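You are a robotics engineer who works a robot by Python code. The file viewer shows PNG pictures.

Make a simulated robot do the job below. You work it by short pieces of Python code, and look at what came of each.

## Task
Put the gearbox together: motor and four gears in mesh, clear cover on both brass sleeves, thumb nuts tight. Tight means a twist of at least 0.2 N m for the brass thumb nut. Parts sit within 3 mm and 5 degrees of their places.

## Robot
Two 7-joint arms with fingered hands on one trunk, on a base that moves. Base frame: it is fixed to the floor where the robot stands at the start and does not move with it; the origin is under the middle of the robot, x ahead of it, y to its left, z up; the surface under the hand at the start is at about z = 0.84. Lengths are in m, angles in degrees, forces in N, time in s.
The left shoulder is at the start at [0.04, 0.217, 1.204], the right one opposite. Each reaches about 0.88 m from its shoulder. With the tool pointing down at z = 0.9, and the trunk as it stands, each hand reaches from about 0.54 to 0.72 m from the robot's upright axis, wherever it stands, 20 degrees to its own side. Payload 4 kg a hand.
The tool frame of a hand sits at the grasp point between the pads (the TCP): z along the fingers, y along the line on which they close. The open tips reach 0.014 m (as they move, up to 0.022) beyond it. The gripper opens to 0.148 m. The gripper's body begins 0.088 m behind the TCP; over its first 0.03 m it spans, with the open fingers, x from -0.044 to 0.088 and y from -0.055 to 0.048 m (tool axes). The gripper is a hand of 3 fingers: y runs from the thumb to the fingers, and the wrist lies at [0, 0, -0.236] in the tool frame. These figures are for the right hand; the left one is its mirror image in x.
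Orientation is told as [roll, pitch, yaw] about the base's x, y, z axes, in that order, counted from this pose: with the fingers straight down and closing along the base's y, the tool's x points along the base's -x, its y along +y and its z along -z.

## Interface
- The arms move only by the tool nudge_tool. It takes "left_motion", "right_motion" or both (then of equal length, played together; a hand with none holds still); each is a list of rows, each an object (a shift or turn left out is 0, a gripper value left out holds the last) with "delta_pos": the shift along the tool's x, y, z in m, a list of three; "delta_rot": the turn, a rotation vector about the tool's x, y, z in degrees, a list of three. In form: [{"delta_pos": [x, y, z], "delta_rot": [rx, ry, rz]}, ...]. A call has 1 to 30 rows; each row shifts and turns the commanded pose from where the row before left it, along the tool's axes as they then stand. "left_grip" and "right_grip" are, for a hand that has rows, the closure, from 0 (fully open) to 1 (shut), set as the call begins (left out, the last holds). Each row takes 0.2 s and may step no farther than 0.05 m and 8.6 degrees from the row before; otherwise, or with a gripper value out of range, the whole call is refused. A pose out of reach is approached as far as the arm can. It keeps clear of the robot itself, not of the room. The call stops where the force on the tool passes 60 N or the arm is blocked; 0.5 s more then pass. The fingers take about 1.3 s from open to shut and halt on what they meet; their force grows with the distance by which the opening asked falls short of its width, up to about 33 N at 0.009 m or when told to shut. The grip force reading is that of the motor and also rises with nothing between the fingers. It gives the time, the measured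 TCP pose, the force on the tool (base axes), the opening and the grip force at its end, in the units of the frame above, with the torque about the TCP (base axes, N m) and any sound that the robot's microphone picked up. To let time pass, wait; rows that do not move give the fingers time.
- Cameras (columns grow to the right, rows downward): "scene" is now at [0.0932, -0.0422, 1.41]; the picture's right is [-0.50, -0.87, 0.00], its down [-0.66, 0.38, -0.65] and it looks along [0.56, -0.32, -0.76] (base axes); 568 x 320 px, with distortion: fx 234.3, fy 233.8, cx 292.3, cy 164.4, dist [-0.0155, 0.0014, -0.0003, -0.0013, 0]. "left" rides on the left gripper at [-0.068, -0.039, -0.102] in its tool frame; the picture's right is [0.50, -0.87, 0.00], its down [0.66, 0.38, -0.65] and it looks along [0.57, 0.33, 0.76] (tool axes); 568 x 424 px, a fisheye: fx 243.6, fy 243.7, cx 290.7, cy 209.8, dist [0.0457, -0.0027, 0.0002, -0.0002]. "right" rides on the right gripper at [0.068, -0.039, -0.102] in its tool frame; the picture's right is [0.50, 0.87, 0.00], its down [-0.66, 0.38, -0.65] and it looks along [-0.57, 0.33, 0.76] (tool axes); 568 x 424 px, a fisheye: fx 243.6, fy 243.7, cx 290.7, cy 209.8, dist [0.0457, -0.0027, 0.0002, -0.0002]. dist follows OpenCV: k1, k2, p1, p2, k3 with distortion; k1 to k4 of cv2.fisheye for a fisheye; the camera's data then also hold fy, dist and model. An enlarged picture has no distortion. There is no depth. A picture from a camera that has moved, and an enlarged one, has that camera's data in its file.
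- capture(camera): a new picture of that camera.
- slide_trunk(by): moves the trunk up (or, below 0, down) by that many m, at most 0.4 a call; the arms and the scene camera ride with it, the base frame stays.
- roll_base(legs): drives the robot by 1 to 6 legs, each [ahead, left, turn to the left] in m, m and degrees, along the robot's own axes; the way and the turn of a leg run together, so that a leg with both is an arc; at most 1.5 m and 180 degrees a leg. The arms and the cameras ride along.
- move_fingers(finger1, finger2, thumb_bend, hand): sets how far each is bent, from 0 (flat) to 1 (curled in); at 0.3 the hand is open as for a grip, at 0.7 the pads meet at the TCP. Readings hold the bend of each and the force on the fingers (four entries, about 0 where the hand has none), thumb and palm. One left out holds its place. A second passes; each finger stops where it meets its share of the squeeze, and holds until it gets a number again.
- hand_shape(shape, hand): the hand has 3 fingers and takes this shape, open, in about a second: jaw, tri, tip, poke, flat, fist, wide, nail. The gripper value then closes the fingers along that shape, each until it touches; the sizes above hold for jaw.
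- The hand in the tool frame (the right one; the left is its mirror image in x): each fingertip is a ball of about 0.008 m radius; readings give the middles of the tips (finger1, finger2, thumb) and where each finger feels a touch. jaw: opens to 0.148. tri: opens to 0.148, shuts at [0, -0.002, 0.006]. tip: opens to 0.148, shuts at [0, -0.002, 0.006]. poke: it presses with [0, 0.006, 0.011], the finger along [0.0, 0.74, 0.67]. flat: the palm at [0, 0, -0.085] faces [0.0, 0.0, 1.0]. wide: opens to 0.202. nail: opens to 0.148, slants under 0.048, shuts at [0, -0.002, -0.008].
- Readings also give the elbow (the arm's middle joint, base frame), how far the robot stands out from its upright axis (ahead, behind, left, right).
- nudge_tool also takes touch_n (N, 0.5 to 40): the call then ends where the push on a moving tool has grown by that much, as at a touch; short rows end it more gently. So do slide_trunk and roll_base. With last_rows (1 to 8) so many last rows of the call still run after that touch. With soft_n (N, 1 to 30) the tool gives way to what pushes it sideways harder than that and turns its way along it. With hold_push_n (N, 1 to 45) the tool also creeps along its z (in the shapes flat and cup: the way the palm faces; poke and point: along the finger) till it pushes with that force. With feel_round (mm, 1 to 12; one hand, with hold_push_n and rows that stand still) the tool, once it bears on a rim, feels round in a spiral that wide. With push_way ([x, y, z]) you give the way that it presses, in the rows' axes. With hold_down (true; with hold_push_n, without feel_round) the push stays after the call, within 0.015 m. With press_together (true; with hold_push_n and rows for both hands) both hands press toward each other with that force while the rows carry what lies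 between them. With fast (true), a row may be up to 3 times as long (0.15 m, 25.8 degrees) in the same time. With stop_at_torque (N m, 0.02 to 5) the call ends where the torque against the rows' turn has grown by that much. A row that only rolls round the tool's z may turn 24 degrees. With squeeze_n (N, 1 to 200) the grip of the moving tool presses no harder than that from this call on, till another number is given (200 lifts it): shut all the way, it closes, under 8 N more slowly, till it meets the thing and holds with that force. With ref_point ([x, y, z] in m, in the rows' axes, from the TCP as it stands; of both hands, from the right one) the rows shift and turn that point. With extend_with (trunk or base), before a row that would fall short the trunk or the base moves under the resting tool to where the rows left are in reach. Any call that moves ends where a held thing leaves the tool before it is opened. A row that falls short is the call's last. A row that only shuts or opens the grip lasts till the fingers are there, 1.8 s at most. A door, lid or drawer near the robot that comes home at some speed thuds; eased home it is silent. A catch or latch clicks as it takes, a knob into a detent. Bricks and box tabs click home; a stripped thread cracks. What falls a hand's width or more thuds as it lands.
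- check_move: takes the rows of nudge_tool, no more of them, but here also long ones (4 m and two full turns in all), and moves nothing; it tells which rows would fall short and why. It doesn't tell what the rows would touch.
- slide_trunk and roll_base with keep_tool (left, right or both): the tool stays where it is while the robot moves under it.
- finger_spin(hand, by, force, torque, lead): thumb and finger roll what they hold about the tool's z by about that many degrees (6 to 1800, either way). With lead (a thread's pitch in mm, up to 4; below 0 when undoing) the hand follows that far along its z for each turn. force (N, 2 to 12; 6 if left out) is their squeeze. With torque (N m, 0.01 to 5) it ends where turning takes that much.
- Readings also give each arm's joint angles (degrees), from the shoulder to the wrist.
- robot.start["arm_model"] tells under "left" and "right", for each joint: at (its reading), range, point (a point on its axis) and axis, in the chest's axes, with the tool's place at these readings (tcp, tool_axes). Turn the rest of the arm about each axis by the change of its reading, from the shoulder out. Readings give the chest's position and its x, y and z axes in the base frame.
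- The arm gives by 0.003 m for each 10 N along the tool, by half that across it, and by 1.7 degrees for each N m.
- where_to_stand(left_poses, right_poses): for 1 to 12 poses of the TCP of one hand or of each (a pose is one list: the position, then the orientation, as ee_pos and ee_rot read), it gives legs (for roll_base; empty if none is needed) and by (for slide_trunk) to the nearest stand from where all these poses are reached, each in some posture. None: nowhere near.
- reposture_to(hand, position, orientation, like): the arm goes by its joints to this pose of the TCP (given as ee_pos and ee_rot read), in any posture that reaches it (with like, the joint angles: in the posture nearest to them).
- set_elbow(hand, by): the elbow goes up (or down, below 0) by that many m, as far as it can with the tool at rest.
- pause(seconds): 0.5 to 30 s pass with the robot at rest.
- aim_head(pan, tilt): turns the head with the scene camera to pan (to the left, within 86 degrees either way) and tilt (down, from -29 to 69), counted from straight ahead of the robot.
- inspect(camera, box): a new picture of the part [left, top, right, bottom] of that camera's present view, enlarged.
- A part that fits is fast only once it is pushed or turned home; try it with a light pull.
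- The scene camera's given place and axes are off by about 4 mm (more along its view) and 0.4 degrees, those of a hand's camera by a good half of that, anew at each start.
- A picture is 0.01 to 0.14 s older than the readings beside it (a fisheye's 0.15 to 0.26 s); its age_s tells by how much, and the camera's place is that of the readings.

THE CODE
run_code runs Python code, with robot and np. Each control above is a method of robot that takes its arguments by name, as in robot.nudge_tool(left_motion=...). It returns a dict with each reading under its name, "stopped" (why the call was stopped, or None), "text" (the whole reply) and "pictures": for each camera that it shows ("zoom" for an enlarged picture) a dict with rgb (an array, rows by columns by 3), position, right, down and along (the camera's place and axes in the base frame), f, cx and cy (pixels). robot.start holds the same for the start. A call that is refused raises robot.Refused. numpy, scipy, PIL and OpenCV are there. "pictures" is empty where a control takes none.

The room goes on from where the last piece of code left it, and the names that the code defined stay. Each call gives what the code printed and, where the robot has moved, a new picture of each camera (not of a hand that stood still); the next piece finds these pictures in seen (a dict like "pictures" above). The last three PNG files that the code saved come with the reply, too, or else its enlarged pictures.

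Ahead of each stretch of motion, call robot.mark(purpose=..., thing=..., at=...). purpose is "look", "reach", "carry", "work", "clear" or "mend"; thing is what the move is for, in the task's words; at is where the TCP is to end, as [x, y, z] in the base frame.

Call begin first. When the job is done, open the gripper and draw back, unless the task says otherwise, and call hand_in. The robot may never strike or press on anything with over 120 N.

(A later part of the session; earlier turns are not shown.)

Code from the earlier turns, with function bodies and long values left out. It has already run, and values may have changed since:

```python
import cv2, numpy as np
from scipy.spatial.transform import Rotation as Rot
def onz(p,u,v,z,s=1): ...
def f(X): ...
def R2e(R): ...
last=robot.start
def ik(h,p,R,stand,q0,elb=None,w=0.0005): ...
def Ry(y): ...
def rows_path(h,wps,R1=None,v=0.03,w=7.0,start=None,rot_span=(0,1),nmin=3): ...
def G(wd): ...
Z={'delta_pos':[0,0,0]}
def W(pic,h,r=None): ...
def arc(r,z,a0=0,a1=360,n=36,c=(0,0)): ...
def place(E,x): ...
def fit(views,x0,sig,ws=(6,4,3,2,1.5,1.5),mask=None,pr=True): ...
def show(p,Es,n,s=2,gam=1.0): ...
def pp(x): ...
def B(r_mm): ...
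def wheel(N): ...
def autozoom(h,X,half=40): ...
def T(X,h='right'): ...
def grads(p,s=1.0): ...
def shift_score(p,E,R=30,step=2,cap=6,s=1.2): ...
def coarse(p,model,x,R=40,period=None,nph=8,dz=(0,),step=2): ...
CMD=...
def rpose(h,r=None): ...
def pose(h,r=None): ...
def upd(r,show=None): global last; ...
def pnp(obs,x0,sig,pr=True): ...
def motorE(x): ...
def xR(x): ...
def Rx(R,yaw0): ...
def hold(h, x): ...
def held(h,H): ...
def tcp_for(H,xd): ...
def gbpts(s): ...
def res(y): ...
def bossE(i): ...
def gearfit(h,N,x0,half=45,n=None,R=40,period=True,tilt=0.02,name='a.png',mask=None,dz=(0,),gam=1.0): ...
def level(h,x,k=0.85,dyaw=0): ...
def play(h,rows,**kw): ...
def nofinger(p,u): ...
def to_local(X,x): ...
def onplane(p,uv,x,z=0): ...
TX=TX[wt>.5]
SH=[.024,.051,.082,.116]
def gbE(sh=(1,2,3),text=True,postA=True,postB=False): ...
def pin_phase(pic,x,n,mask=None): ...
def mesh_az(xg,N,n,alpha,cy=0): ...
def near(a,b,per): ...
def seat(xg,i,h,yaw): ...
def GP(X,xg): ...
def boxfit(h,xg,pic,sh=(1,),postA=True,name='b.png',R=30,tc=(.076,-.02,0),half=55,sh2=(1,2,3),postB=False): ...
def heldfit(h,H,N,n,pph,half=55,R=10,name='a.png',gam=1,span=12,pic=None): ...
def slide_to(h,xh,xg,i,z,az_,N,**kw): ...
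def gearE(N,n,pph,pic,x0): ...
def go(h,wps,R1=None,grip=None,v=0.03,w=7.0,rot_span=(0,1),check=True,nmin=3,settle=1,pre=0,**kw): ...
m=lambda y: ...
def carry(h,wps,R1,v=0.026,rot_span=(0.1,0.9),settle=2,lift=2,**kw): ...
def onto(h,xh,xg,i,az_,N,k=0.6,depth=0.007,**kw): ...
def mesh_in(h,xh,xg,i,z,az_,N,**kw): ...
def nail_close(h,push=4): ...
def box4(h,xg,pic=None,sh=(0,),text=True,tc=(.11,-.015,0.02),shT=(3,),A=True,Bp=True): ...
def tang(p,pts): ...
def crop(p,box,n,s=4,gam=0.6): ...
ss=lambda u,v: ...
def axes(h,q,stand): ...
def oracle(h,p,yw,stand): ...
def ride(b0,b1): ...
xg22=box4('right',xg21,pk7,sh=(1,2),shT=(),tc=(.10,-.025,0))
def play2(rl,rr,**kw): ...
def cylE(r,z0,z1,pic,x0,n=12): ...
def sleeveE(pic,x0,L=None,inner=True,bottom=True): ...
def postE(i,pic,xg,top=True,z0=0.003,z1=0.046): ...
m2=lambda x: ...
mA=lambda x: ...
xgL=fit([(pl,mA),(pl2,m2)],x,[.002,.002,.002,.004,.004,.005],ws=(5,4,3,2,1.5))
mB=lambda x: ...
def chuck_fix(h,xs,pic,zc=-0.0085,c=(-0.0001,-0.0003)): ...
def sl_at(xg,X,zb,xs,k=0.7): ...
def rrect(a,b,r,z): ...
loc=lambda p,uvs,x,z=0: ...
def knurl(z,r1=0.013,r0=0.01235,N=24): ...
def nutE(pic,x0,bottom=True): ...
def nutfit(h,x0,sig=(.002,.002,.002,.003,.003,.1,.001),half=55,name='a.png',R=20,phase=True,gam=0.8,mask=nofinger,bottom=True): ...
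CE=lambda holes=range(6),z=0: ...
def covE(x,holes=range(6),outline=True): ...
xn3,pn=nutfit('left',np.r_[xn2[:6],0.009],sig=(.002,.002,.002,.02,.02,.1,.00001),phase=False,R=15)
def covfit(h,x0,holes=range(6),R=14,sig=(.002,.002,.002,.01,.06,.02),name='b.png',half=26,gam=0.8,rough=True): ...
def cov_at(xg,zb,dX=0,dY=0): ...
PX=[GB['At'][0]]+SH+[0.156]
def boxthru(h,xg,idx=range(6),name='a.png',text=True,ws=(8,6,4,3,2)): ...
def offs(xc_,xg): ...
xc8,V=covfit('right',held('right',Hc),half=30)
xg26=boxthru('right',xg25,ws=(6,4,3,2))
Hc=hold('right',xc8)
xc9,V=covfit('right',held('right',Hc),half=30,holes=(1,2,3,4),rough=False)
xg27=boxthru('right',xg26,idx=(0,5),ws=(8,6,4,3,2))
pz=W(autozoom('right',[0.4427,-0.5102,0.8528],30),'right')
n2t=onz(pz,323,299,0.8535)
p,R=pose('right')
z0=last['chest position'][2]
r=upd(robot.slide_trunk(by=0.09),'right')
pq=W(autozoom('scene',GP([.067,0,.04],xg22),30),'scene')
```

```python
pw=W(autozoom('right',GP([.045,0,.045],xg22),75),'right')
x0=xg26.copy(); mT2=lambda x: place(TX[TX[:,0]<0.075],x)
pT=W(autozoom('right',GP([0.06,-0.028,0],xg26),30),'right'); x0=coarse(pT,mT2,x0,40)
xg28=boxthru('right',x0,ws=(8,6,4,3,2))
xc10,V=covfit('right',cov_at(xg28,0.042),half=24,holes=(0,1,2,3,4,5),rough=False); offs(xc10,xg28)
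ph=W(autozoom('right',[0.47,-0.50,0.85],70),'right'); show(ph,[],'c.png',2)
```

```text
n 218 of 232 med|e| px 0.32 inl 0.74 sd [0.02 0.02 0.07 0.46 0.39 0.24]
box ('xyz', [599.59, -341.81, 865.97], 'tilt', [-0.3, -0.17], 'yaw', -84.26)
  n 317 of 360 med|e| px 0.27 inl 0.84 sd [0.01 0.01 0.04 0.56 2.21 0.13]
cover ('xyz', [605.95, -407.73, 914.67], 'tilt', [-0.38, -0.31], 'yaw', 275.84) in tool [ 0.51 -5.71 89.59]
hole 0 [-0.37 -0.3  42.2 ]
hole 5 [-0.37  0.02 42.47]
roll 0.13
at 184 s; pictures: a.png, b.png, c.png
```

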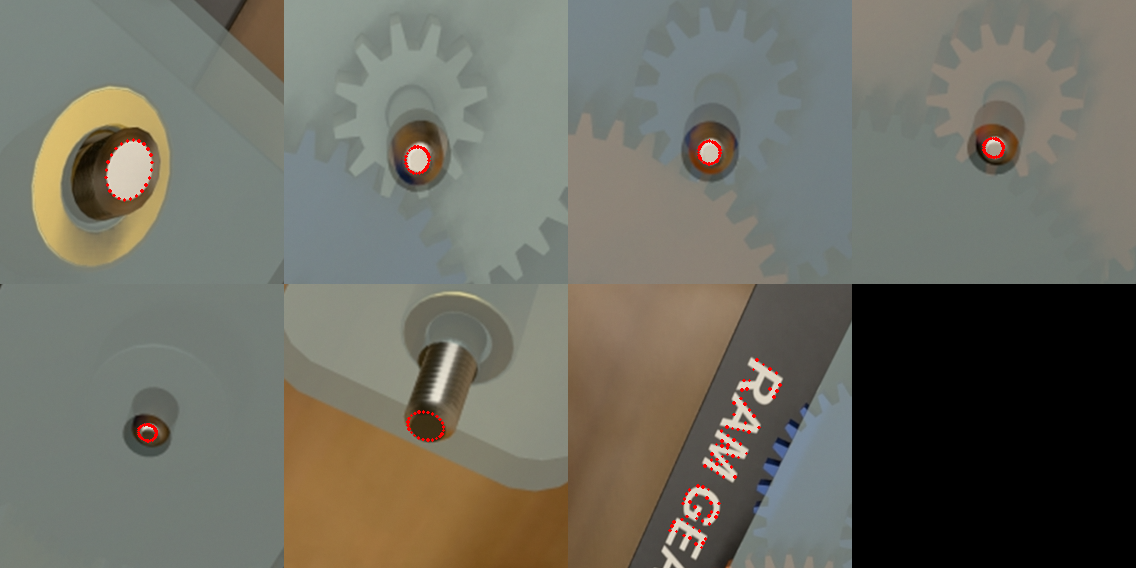

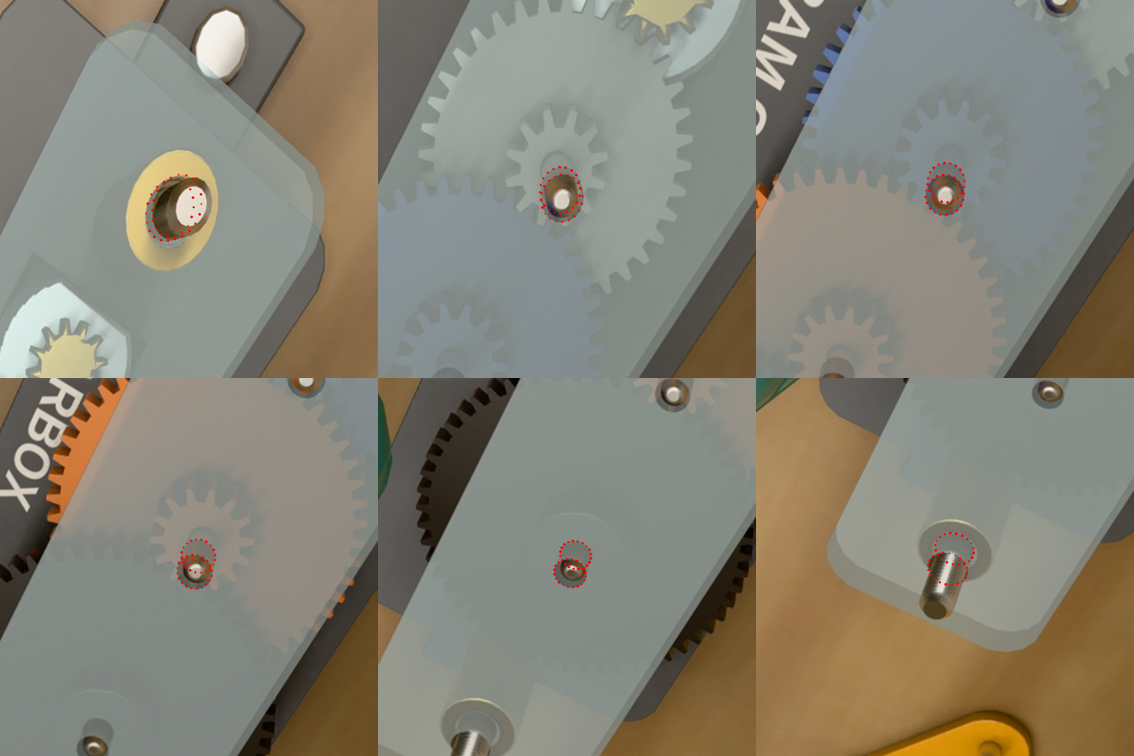

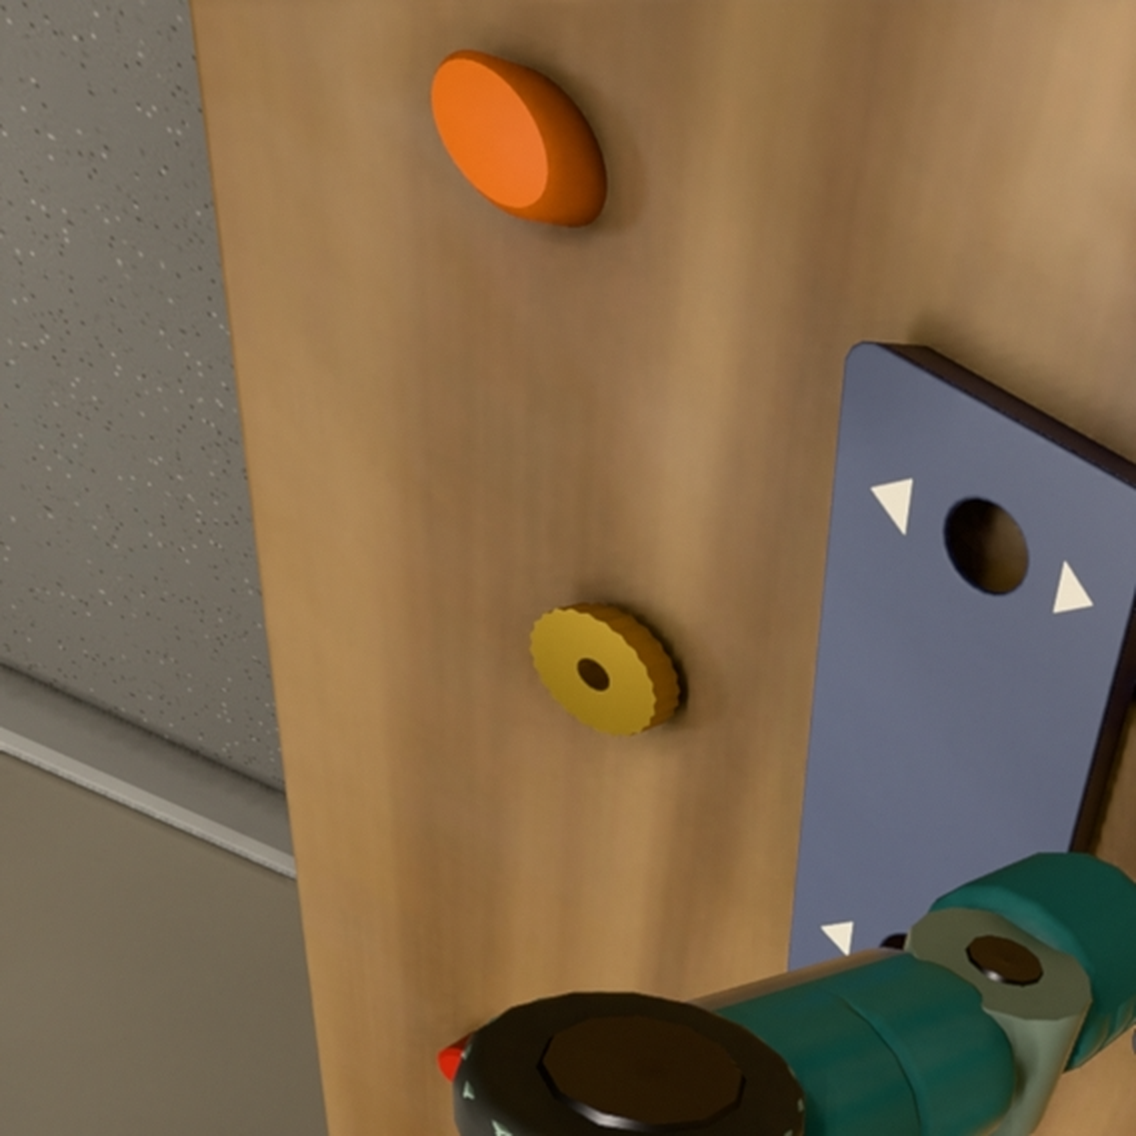

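```python
print('case edge',[f(onz(ph,*uv,0.858,2)) for uv in [(845,370),(790,965)]],'knob',f(onz(ph,490,130,0.856,2)))
n2t=onz(ph,593,675,0.8535,2); print(n2t)
xn4,pn=nutfit('left',np.r_[xn3[:3]+[0,0,0.09],xn3[3:6],0.009],sig=(.002,.002,.002,.03,.03,.1,.00001),phase=False,R=15)
Hn=hold('left',xn4[:6]); NH=0.0128
def nut_at(xg,i,zb,xn,k=0.8):
    x=np.r_[0,0,0,xg[3:5]*k+xn[3:5]*(1-k),xn[5]]; x[:3]=GP([PX[i],0,zb],xg)-GP([0,0,-NH],x); return x
ptl,Rtl=tcp_for(Hn,nut_at(xgL,0,0.0594+0.011,xn4)); print(ptl,R2e(Rtl))
tR=n2t+[0,0,0.013]
rr=rows_path('right',[[0.57,-0.47,0.985],[0.49,-0.505,0.925],tR+[0.006,0,0.015],tR],float(165-276.1),0.025,w=8,rot_span=(0,0.85))
p,R=pose('right'); Rf=Rot.from_euler('z',165-276.1,degrees=True).as_matrix()@R
rr=rows_path('right',[[0.57,-0.47,0.985],[0.49,-0.505,0.925],tR+[0.006,0,0.015],tR],Ry(165),0.025,w=8,rot_span=(0,0.85))
rl=[Z]*5+rows_path('left',[[0.44,-0.265,0.955],[0.54,-0.30,0.962],ptl],Rtl,0.025,nmin=len(rr)-5)
print(len(rl),len(rr),robot.check_move(left_motion=rl+[Z]*(len(rr)-len(rl)),right_motion=rr+[Z]*(len(rl)-len(rr)))['text'])
```

```text
case edge [[0.4752, -0.4177, 0.858], [0.4994, -0.5511, 0.858]] knob [0.414, -0.4226, 0.856]
[ 0.442  -0.5087  0.8535]
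  n 99 of 164 med|e| px 0.26 inl 0.85 sd [0.07 0.05 0.09 2.64 2.9  2.47 0.01]
nut ('xyz', [377.27, -248.1, 943.99], 'tilt', [1.2, -0.24], 'yaw', 8.63, 'rest', [9.0]) in tool [ -0.34  -1.44 -12.93]
[ 0.5968 -0.3168  0.9325] [-0.9339  0.1249 -7.0004]
22 22 every row is in reach
left fingertips at the last pose, as now bent (base frame): [[0.613, -0.314, 0.944], [0.582, -0.31, 0.944], [0.595, -0.34, 0.944]]
right fingertips at the last pose, as now bent (base frame): [[0.474, -0.543, 0.859], [0.4, -0.523, 0.86], [0.454, -0.468, 0.859]]
at 184 s; pictures: scene, a.png
```

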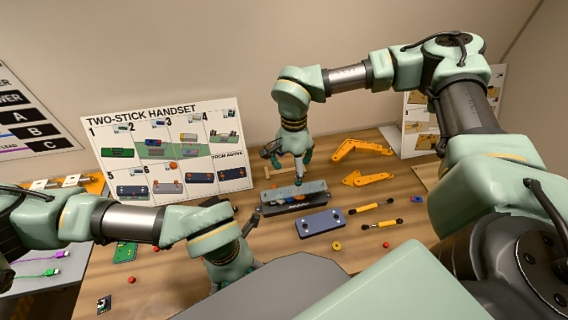

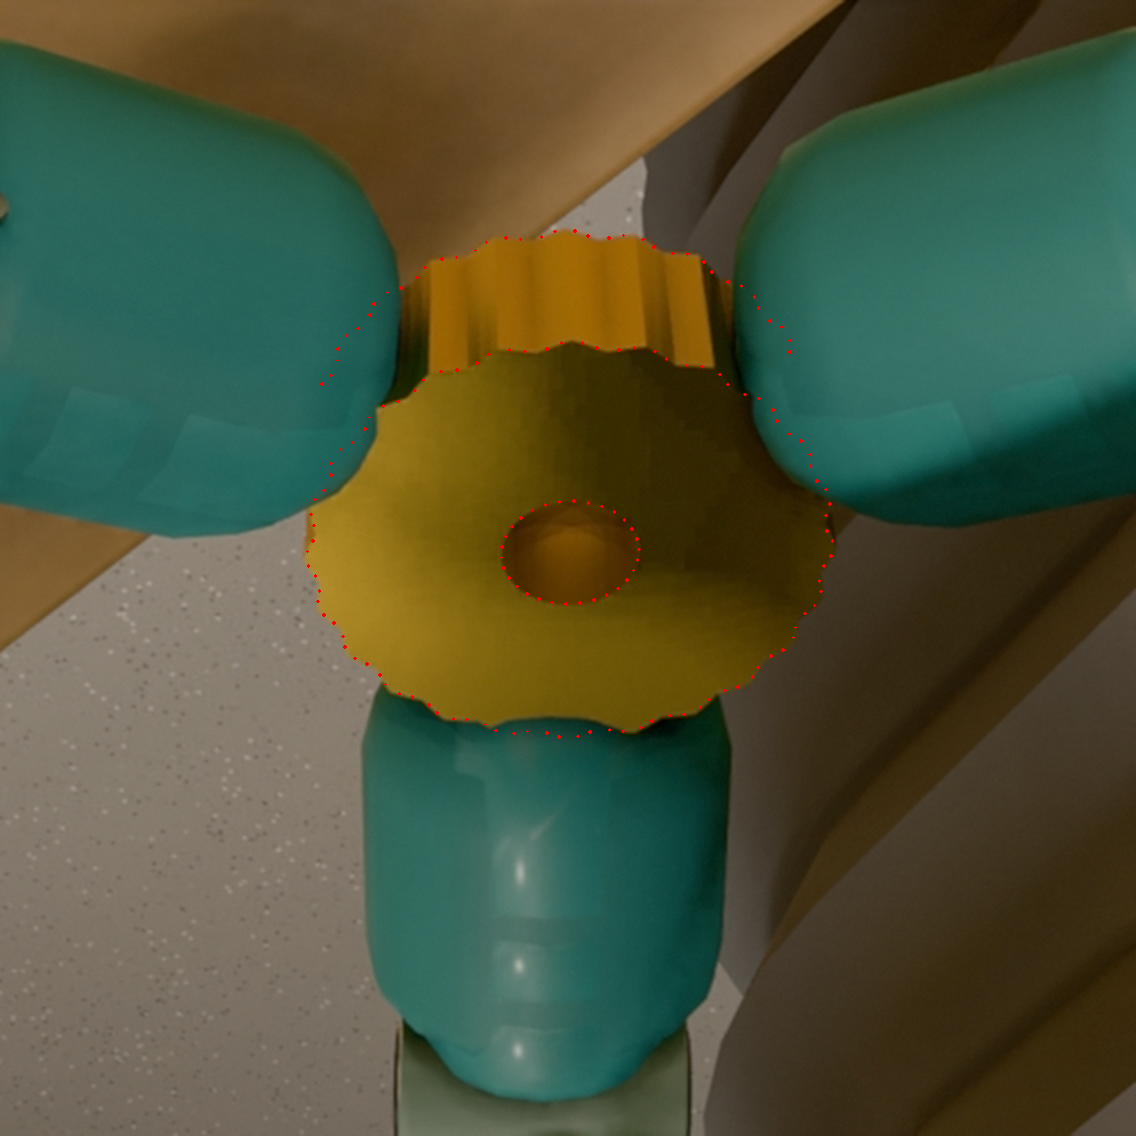

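```python
robot.mark(purpose='reach',thing='brass thumb nut',at=(n2t-[0,0,0.0125]).tolist())
r=upd(robot.hand_shape(shape='nail',hand='right'))
robot.mark(purpose='carry',thing='brass thumb nut',at=(ptl-[0,0,0.012]).tolist())
r=play2(rl+[Z,Z],rr+[Z,Z],right_grip=G(0.036))
xm1,pm=nutfit('right',np.r_[n2t,0,0,0,0.009],sig=(.002,.002,.002,.003,.003,.1,.00001),R=50,name='c.png')
xn5,pn=nutfit('left',np.r_[held('left',Hn),0.009],sig=(.002,.002,.002,.03,.03,.1,.00001),phase=False,R=15,half=70)
pl2=W(autozoom('left',GP([0.06,0,0.04],xgL),75),'left'); show(pl2,[gbE((0,1,2,3),True,False,True)(xgL)],'b.png',gam=0.8)
```

```text
left t 189.8 stop: None | pos [0.5971, -0.3207, 0.9351] rot [-0.8, 0.0, -7.2] F [-0.8, -0.9, -0.2] M [-0.01, -0.01, 0.0] w 0.0228 gf 7.1
   tips [[-0.0151, 0.0073, -0.0096], [0.0162, 0.0079, -0.0087], [0.0, -0.0199, -0.0092]] ff [4.5, 5.6, 0.0, 0.0, 6.6, 0.1] q [81.9, -14.6, -103.3, 63.5, -118.4, 90.1, -67.6]
    ['left_mean force: [-0.12, -0.13, -0.13]', 'left_touch: [[-0.0108, 0.0053, -0.0097], [0.012, 0.0049, -0.0088], [0.0005, -0.014, -0.0087]]', "left joints allow a turn about the tool's z of: [100.0, -260.0]", "right joints allow a turn about the tool's z of: [180.0, -200.0]"]
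   cmd [ 0.5968 -0.3168  0.9325] [-0.93  0.12 -7.  ] read-cmd mm [ 0.3 -3.9  2.6]
right t 189.8 stop: None | pos [0.4439, -0.5118, 0.8652] rot [-0.2, 0.0, 165.3] F [-0.5, -0.1, -0.5] M [0.02, 0.02, -0.04] w 0.0365 gf 0.0
   tips [[0.0229, 0.013, -0.0081], [-0.0217, 0.0132, -0.0078], [0.0001, -0.0259, -0.0082]] ff [0.0, 0.0, 0.1, 0.1, 0.0, 0.0] q [58.2, 66.3, -104.3, 140.4, -159.3, 88.5, 3.8]
    ['right_mean force: [-0.27, 0.13, -0.11]', "left joints allow a turn about the tool's z of: [100.0, -260.0]", "right joints allow a turn about the tool's z of: [180.0, -200.0]"]
   cmd [ 0.442  -0.5087  0.8665] [  0.   0. 165.] read-cmd mm [ 1.9 -3.1 -1.3]
  n 159 of 163 med|e| px 0.28 inl 0.82 sd [0.05 0.02 0.1  2.73 2.27 1.99 0.02]
nut ('xyz', [443.73, -507.82, 855.24], 'tilt', [-0.2, 0.22], 'yaw', 13.66, 'rest', [8.99]) in tool [ 1.45 -1.34 11.26]
  n 100 of 163 med|e| px 0.21 inl 0.9 sd [0.07 0.05 0.1  3.68 3.08 3.25 0.01]
nut ('xyz', [597.02, -317.85, 945.55], 'tilt', [-0.81, -0.66], 'yaw', 8.55, 'rest', [9.0]) in tool [ -0.34  -1.19 -13.02]
at 190 s; pictures: scene, right, left, c.png, a.png, b.png
```

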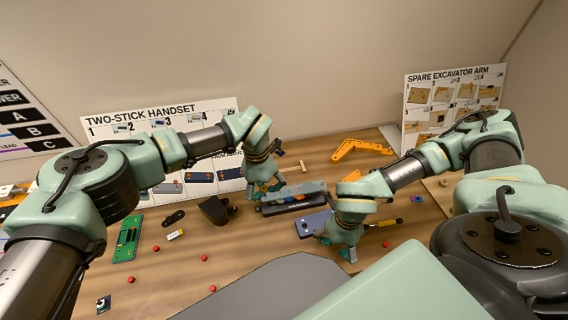

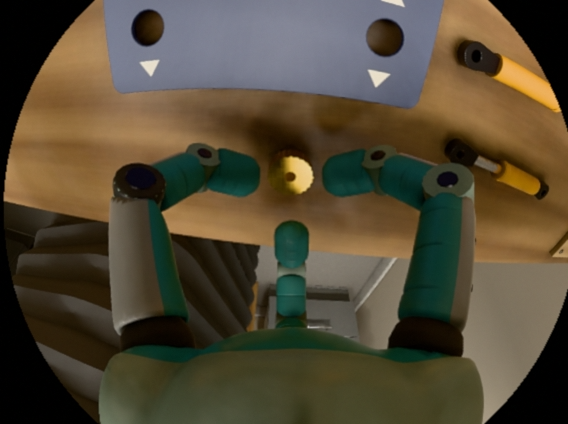

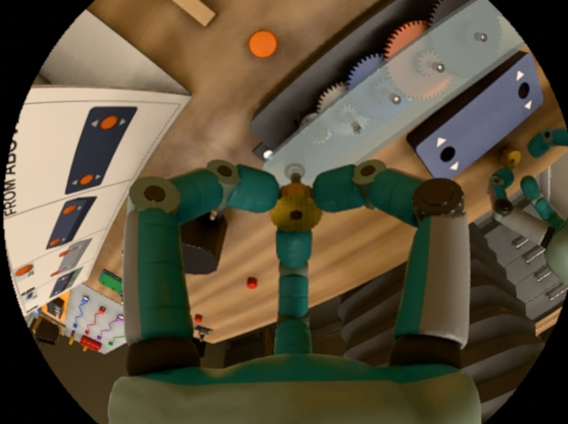

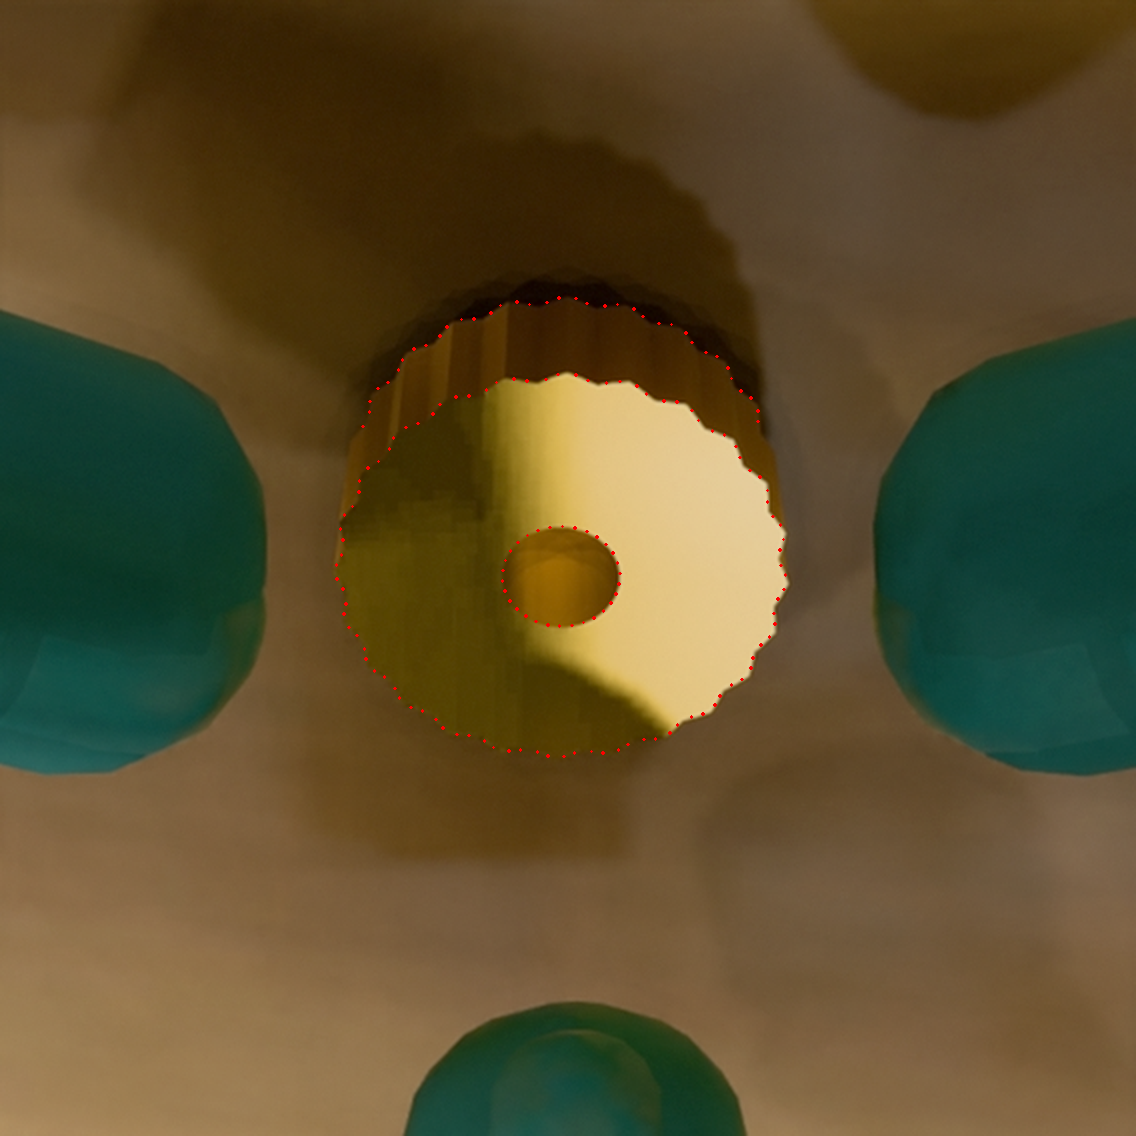

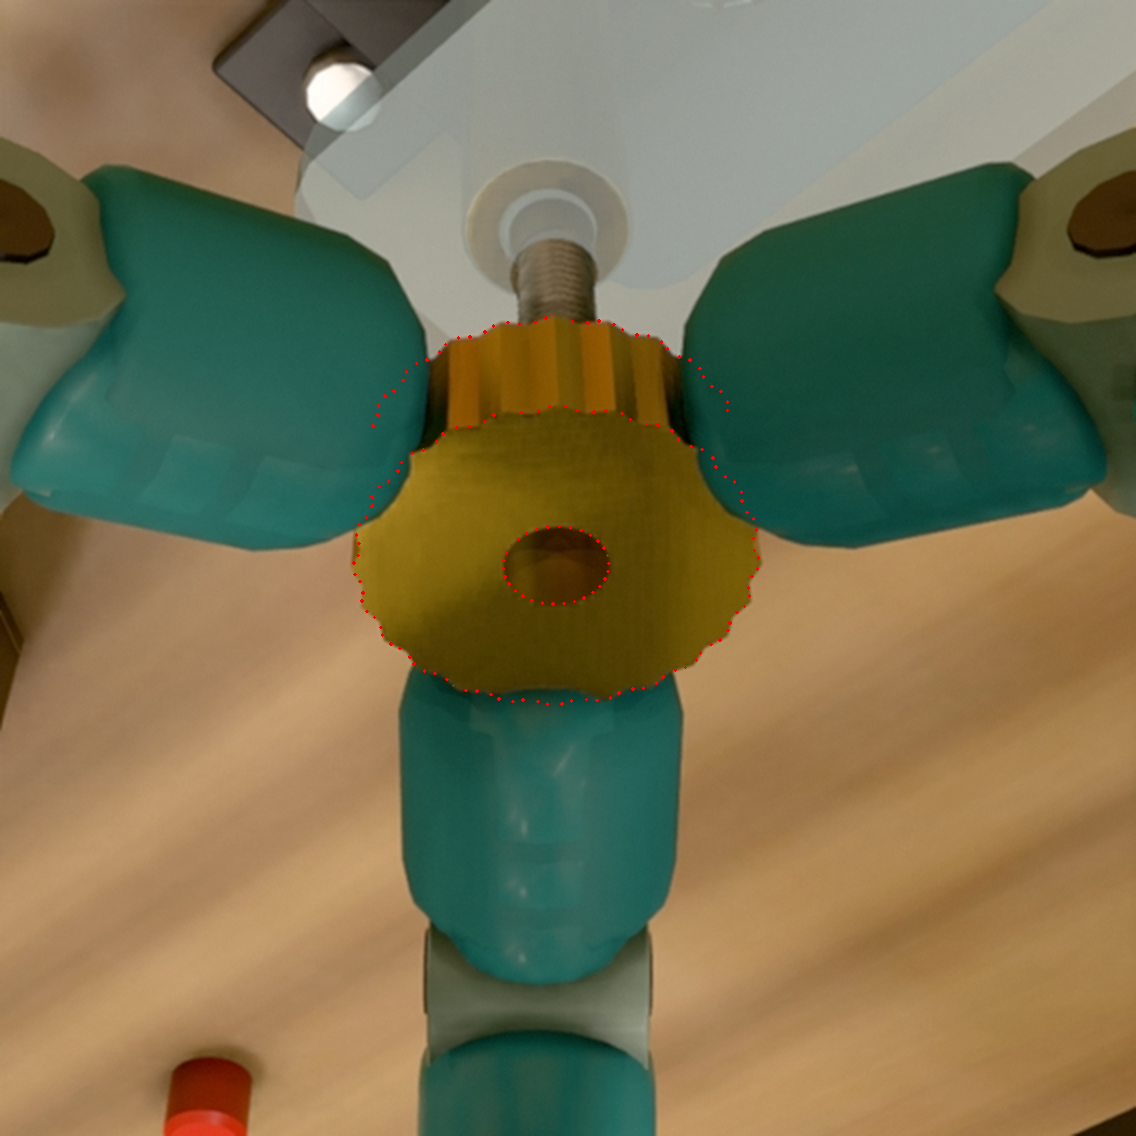

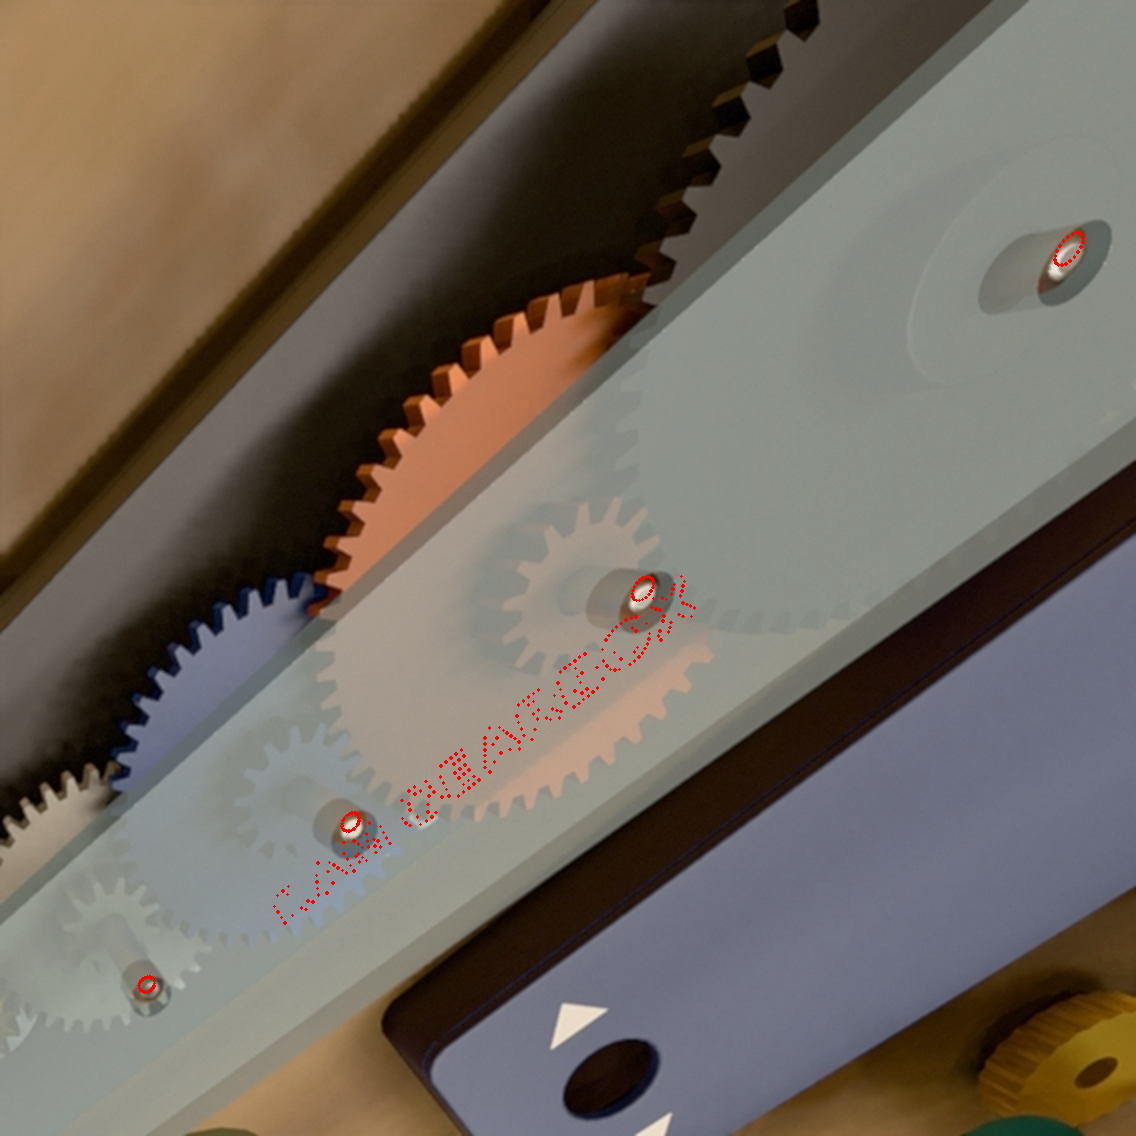

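```python
obs=[(pl2,uv,[SH[i],0,0.0472]) for i,uv in enumerate([(148,988),(352,826),(644,594),(1068,256)])]
x=pnp(obs,xgL,[.003,.003,.003,.003,.003,.005]); print(pp(x))
def postfit(h,xg,i,extra=(),name='a.png',ws=(4,3,2,1.5),zr=(0.0495,0.054)):
    pic=W(autozoom(h,GP([PX[i],0,0.048],xg),26),h); xx=np.r_[GP([PX[i],0,0],xg),xg[3:6]]
    S,a0,da=cylE(0.00295,zr[0],zr[1],pic,xx,8); S=S+[PX[i],0,0,0,0,0]
    cx=(PX[i]-0.00037,[-0.0003,0,0,0,0,0.0][i])
    E=np.vstack([S,arc(0.0034,0.0483,a0-100,a0+100,16,c=cx),arc(0.0034,0.0423,a0-80,a0+80,12,c=cx)]); m=lambda x: place(E,x)
    x=fit([(pic,m)]+list(extra),xg,[.002,.002,.002,.003,.003,.005],ws=ws,mask=nofinger); print('box',pp(x)[:6]); show(pic,m(x),name,2,0.8); return x
xgL2=postfit('left',x,0,[(pl2,gbE((0,1,2,3),False,False))])
def noff(xn,xg,i): print('nut bottom',np.round((to_local(GP([0,0,-NH],xn),xg)-[PX[i],0,0])*1000,2),'top',np.round((to_local(xn[:3],xg)-[PX[i],0,0])*1000,2))
noff(xn5,x,0); noff(xn5,xgL2,0)
pq=W(autozoom('scene',GP([PX[0],0,.06],xg22),27),'scene'); show(pq,[],'c.png',gam=0.8)
```

```text
res px(2x) [0.4, -0.1, -0.2, 0.1, -0.5, -0.0, 0.3, 0.0] sd [0.29 0.21 0.4  2.73 2.99 2.42]
('xyz', [598.83, -340.04, 862.31], 'tilt', [0.08, 0.06], 'yaw', -83.87, 'rest', [])
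  n 95 of 124 med|e| px 0.42 inl 0.71 sd [0.15 0.04 0.09 1.27 2.92 0.69]
box ('xyz', [598.31, -340.18, 861.99], 'tilt', [-0.01, 0.06], 'yaw', -83.68)
nut bottom [ 0.08  0.63 70.41] top [-0.13  0.49 83.2 ]
nut bottom [ 0.12  1.23 70.77] top [-0.07  1.09 83.57]
at 190 s; pictures: a.png, c.png
```

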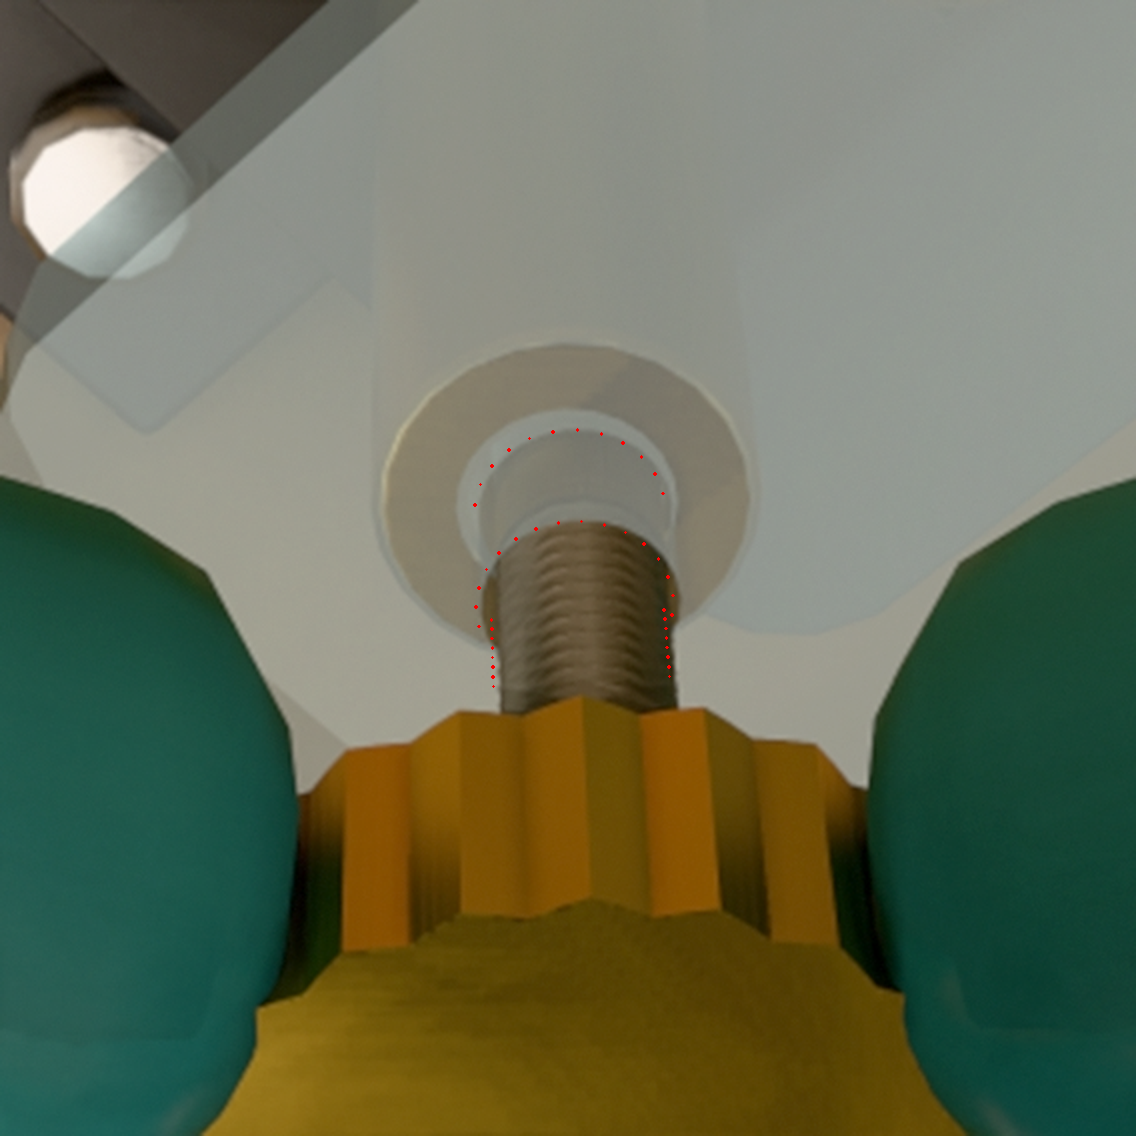

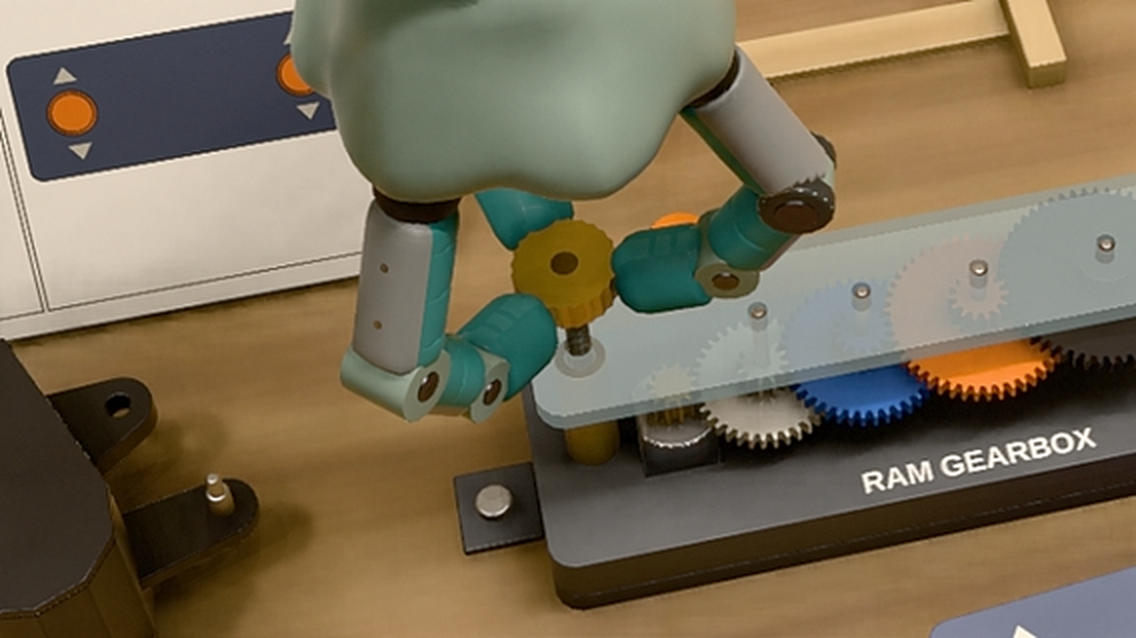

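```python
xgL2[:3]+=np.array(pn['right'])*0.00025*[1,1,0]
Hn=hold('left',xn5[:6])
p1,Rt=tcp_for(Hn,nut_at(xgL2,0,0.0594+0.003,xn5)); p2,_=tcp_for(Hn,nut_at(xgL2,0,0.0594-0.009,xn5)); print((p1-pose('left')[0])*1000,R2e(Rt))
r=go('left',[p1,p2],Rt,v=0.002,rot_span=(0,0.35),touch_n=2,settle=0)
def nutcheck(h,H,xg,i,phase=False,R=25,span=None):
    xn,pn=nutfit(h,np.r_[held(h,H),0.009],sig=(.002,.002,.002,.04,.04,.1,.00001),phase=phase,R=R,half=60)
    p2=W(autozoom(h,GP([0.06 if i==0 else 0.075,0,0.04],xg),75),h); m=gbE((0,1,2,3),False,False)
    x=coarse(p2,m,xg,20,step=1); x=fit([(p2,m)],x,[.002,.002,.002,.002,.002,.002],ws=(3,2,1.5),mask=nofinger); print('box',pp(x)[:6]); show(p2,m(x),'b.png',1)
    noff(xn,x,i); return xn,x
xn6,xgL3=nutcheck('left',Hn,xgL2,0)
pq=W(autozoom('scene',GP([PX[0],0,.06],xg22),27),'scene'); show(pq,[],'c.png',gam=0.8)
```

```text
[-1.3967 -0.2117 -8.3532] [-0.3725  0.7723 -6.9964]
left t 192.8 stop: stopped in row 13 (left hand): the force on the tool changed by as much as was asked; the commanded pose now lies on the row's line, as far along as the tool got | pos [0.5977, -0.3211, 0.9178] rot [-0.5, 0.6, -7.2] F [0.1, 0.8, -0.5] M [-0.04, 0.04, 0.01] w 0.0222 gf 7.0
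   tips [[-0.0155, 0.0079, -0.0079], [0.0159, 0.0089, -0.0083], [0.0, -0.0199, -0.0092]] ff [4.7, 6.3, 0.0, 0.1, 6.0, 0.0] q [80.2, -15.7, -104.5, 61.2, -118.6, 89.4, -68.2]
    ['left_touch: [[-0.0113, 0.0053, -0.009], [0.0114, 0.0052, -0.0074], [0.0012, -0.0139, -0.0094]]', "left joints allow a turn about the tool's z of: [100.0, -260.0]"]
   cmd [ 0.5954 -0.317   0.9122] [-0.37  0.77 -7.  ] read-cmd mm [ 2.3 -4.1  5.6]
   stopped on the line at [ 0.5954 -0.317   0.9178] [-0.37  0.77 -7.  ]
  n 102 of 163 med|e| px 0.23 inl 0.92 sd [0.06 0.04 0.08 2.91 2.61 2.44 0.01]
nut ('xyz', [596.22, -318.06, 930.57], 'tilt', [0.33, 0.49], 'yaw', 7.8, 'rest', [9.0]) in tool [ -0.79  -0.99 -12.74]
  n 60 of 80 med|e| px 0.53 inl 0.63 sd [0.39 0.49 0.62 8.79 2.01 5.33]
box ('xyz', [595.09, -343.11, 859.0], 'tilt', [-2.85, 0.06], 'yaw', -82.08)
nut bottom [ 0.43  4.   59.95] top [ 1.15  3.99 72.73]
at 193 s; pictures: scene, left, a.png, b.png, c.png
```

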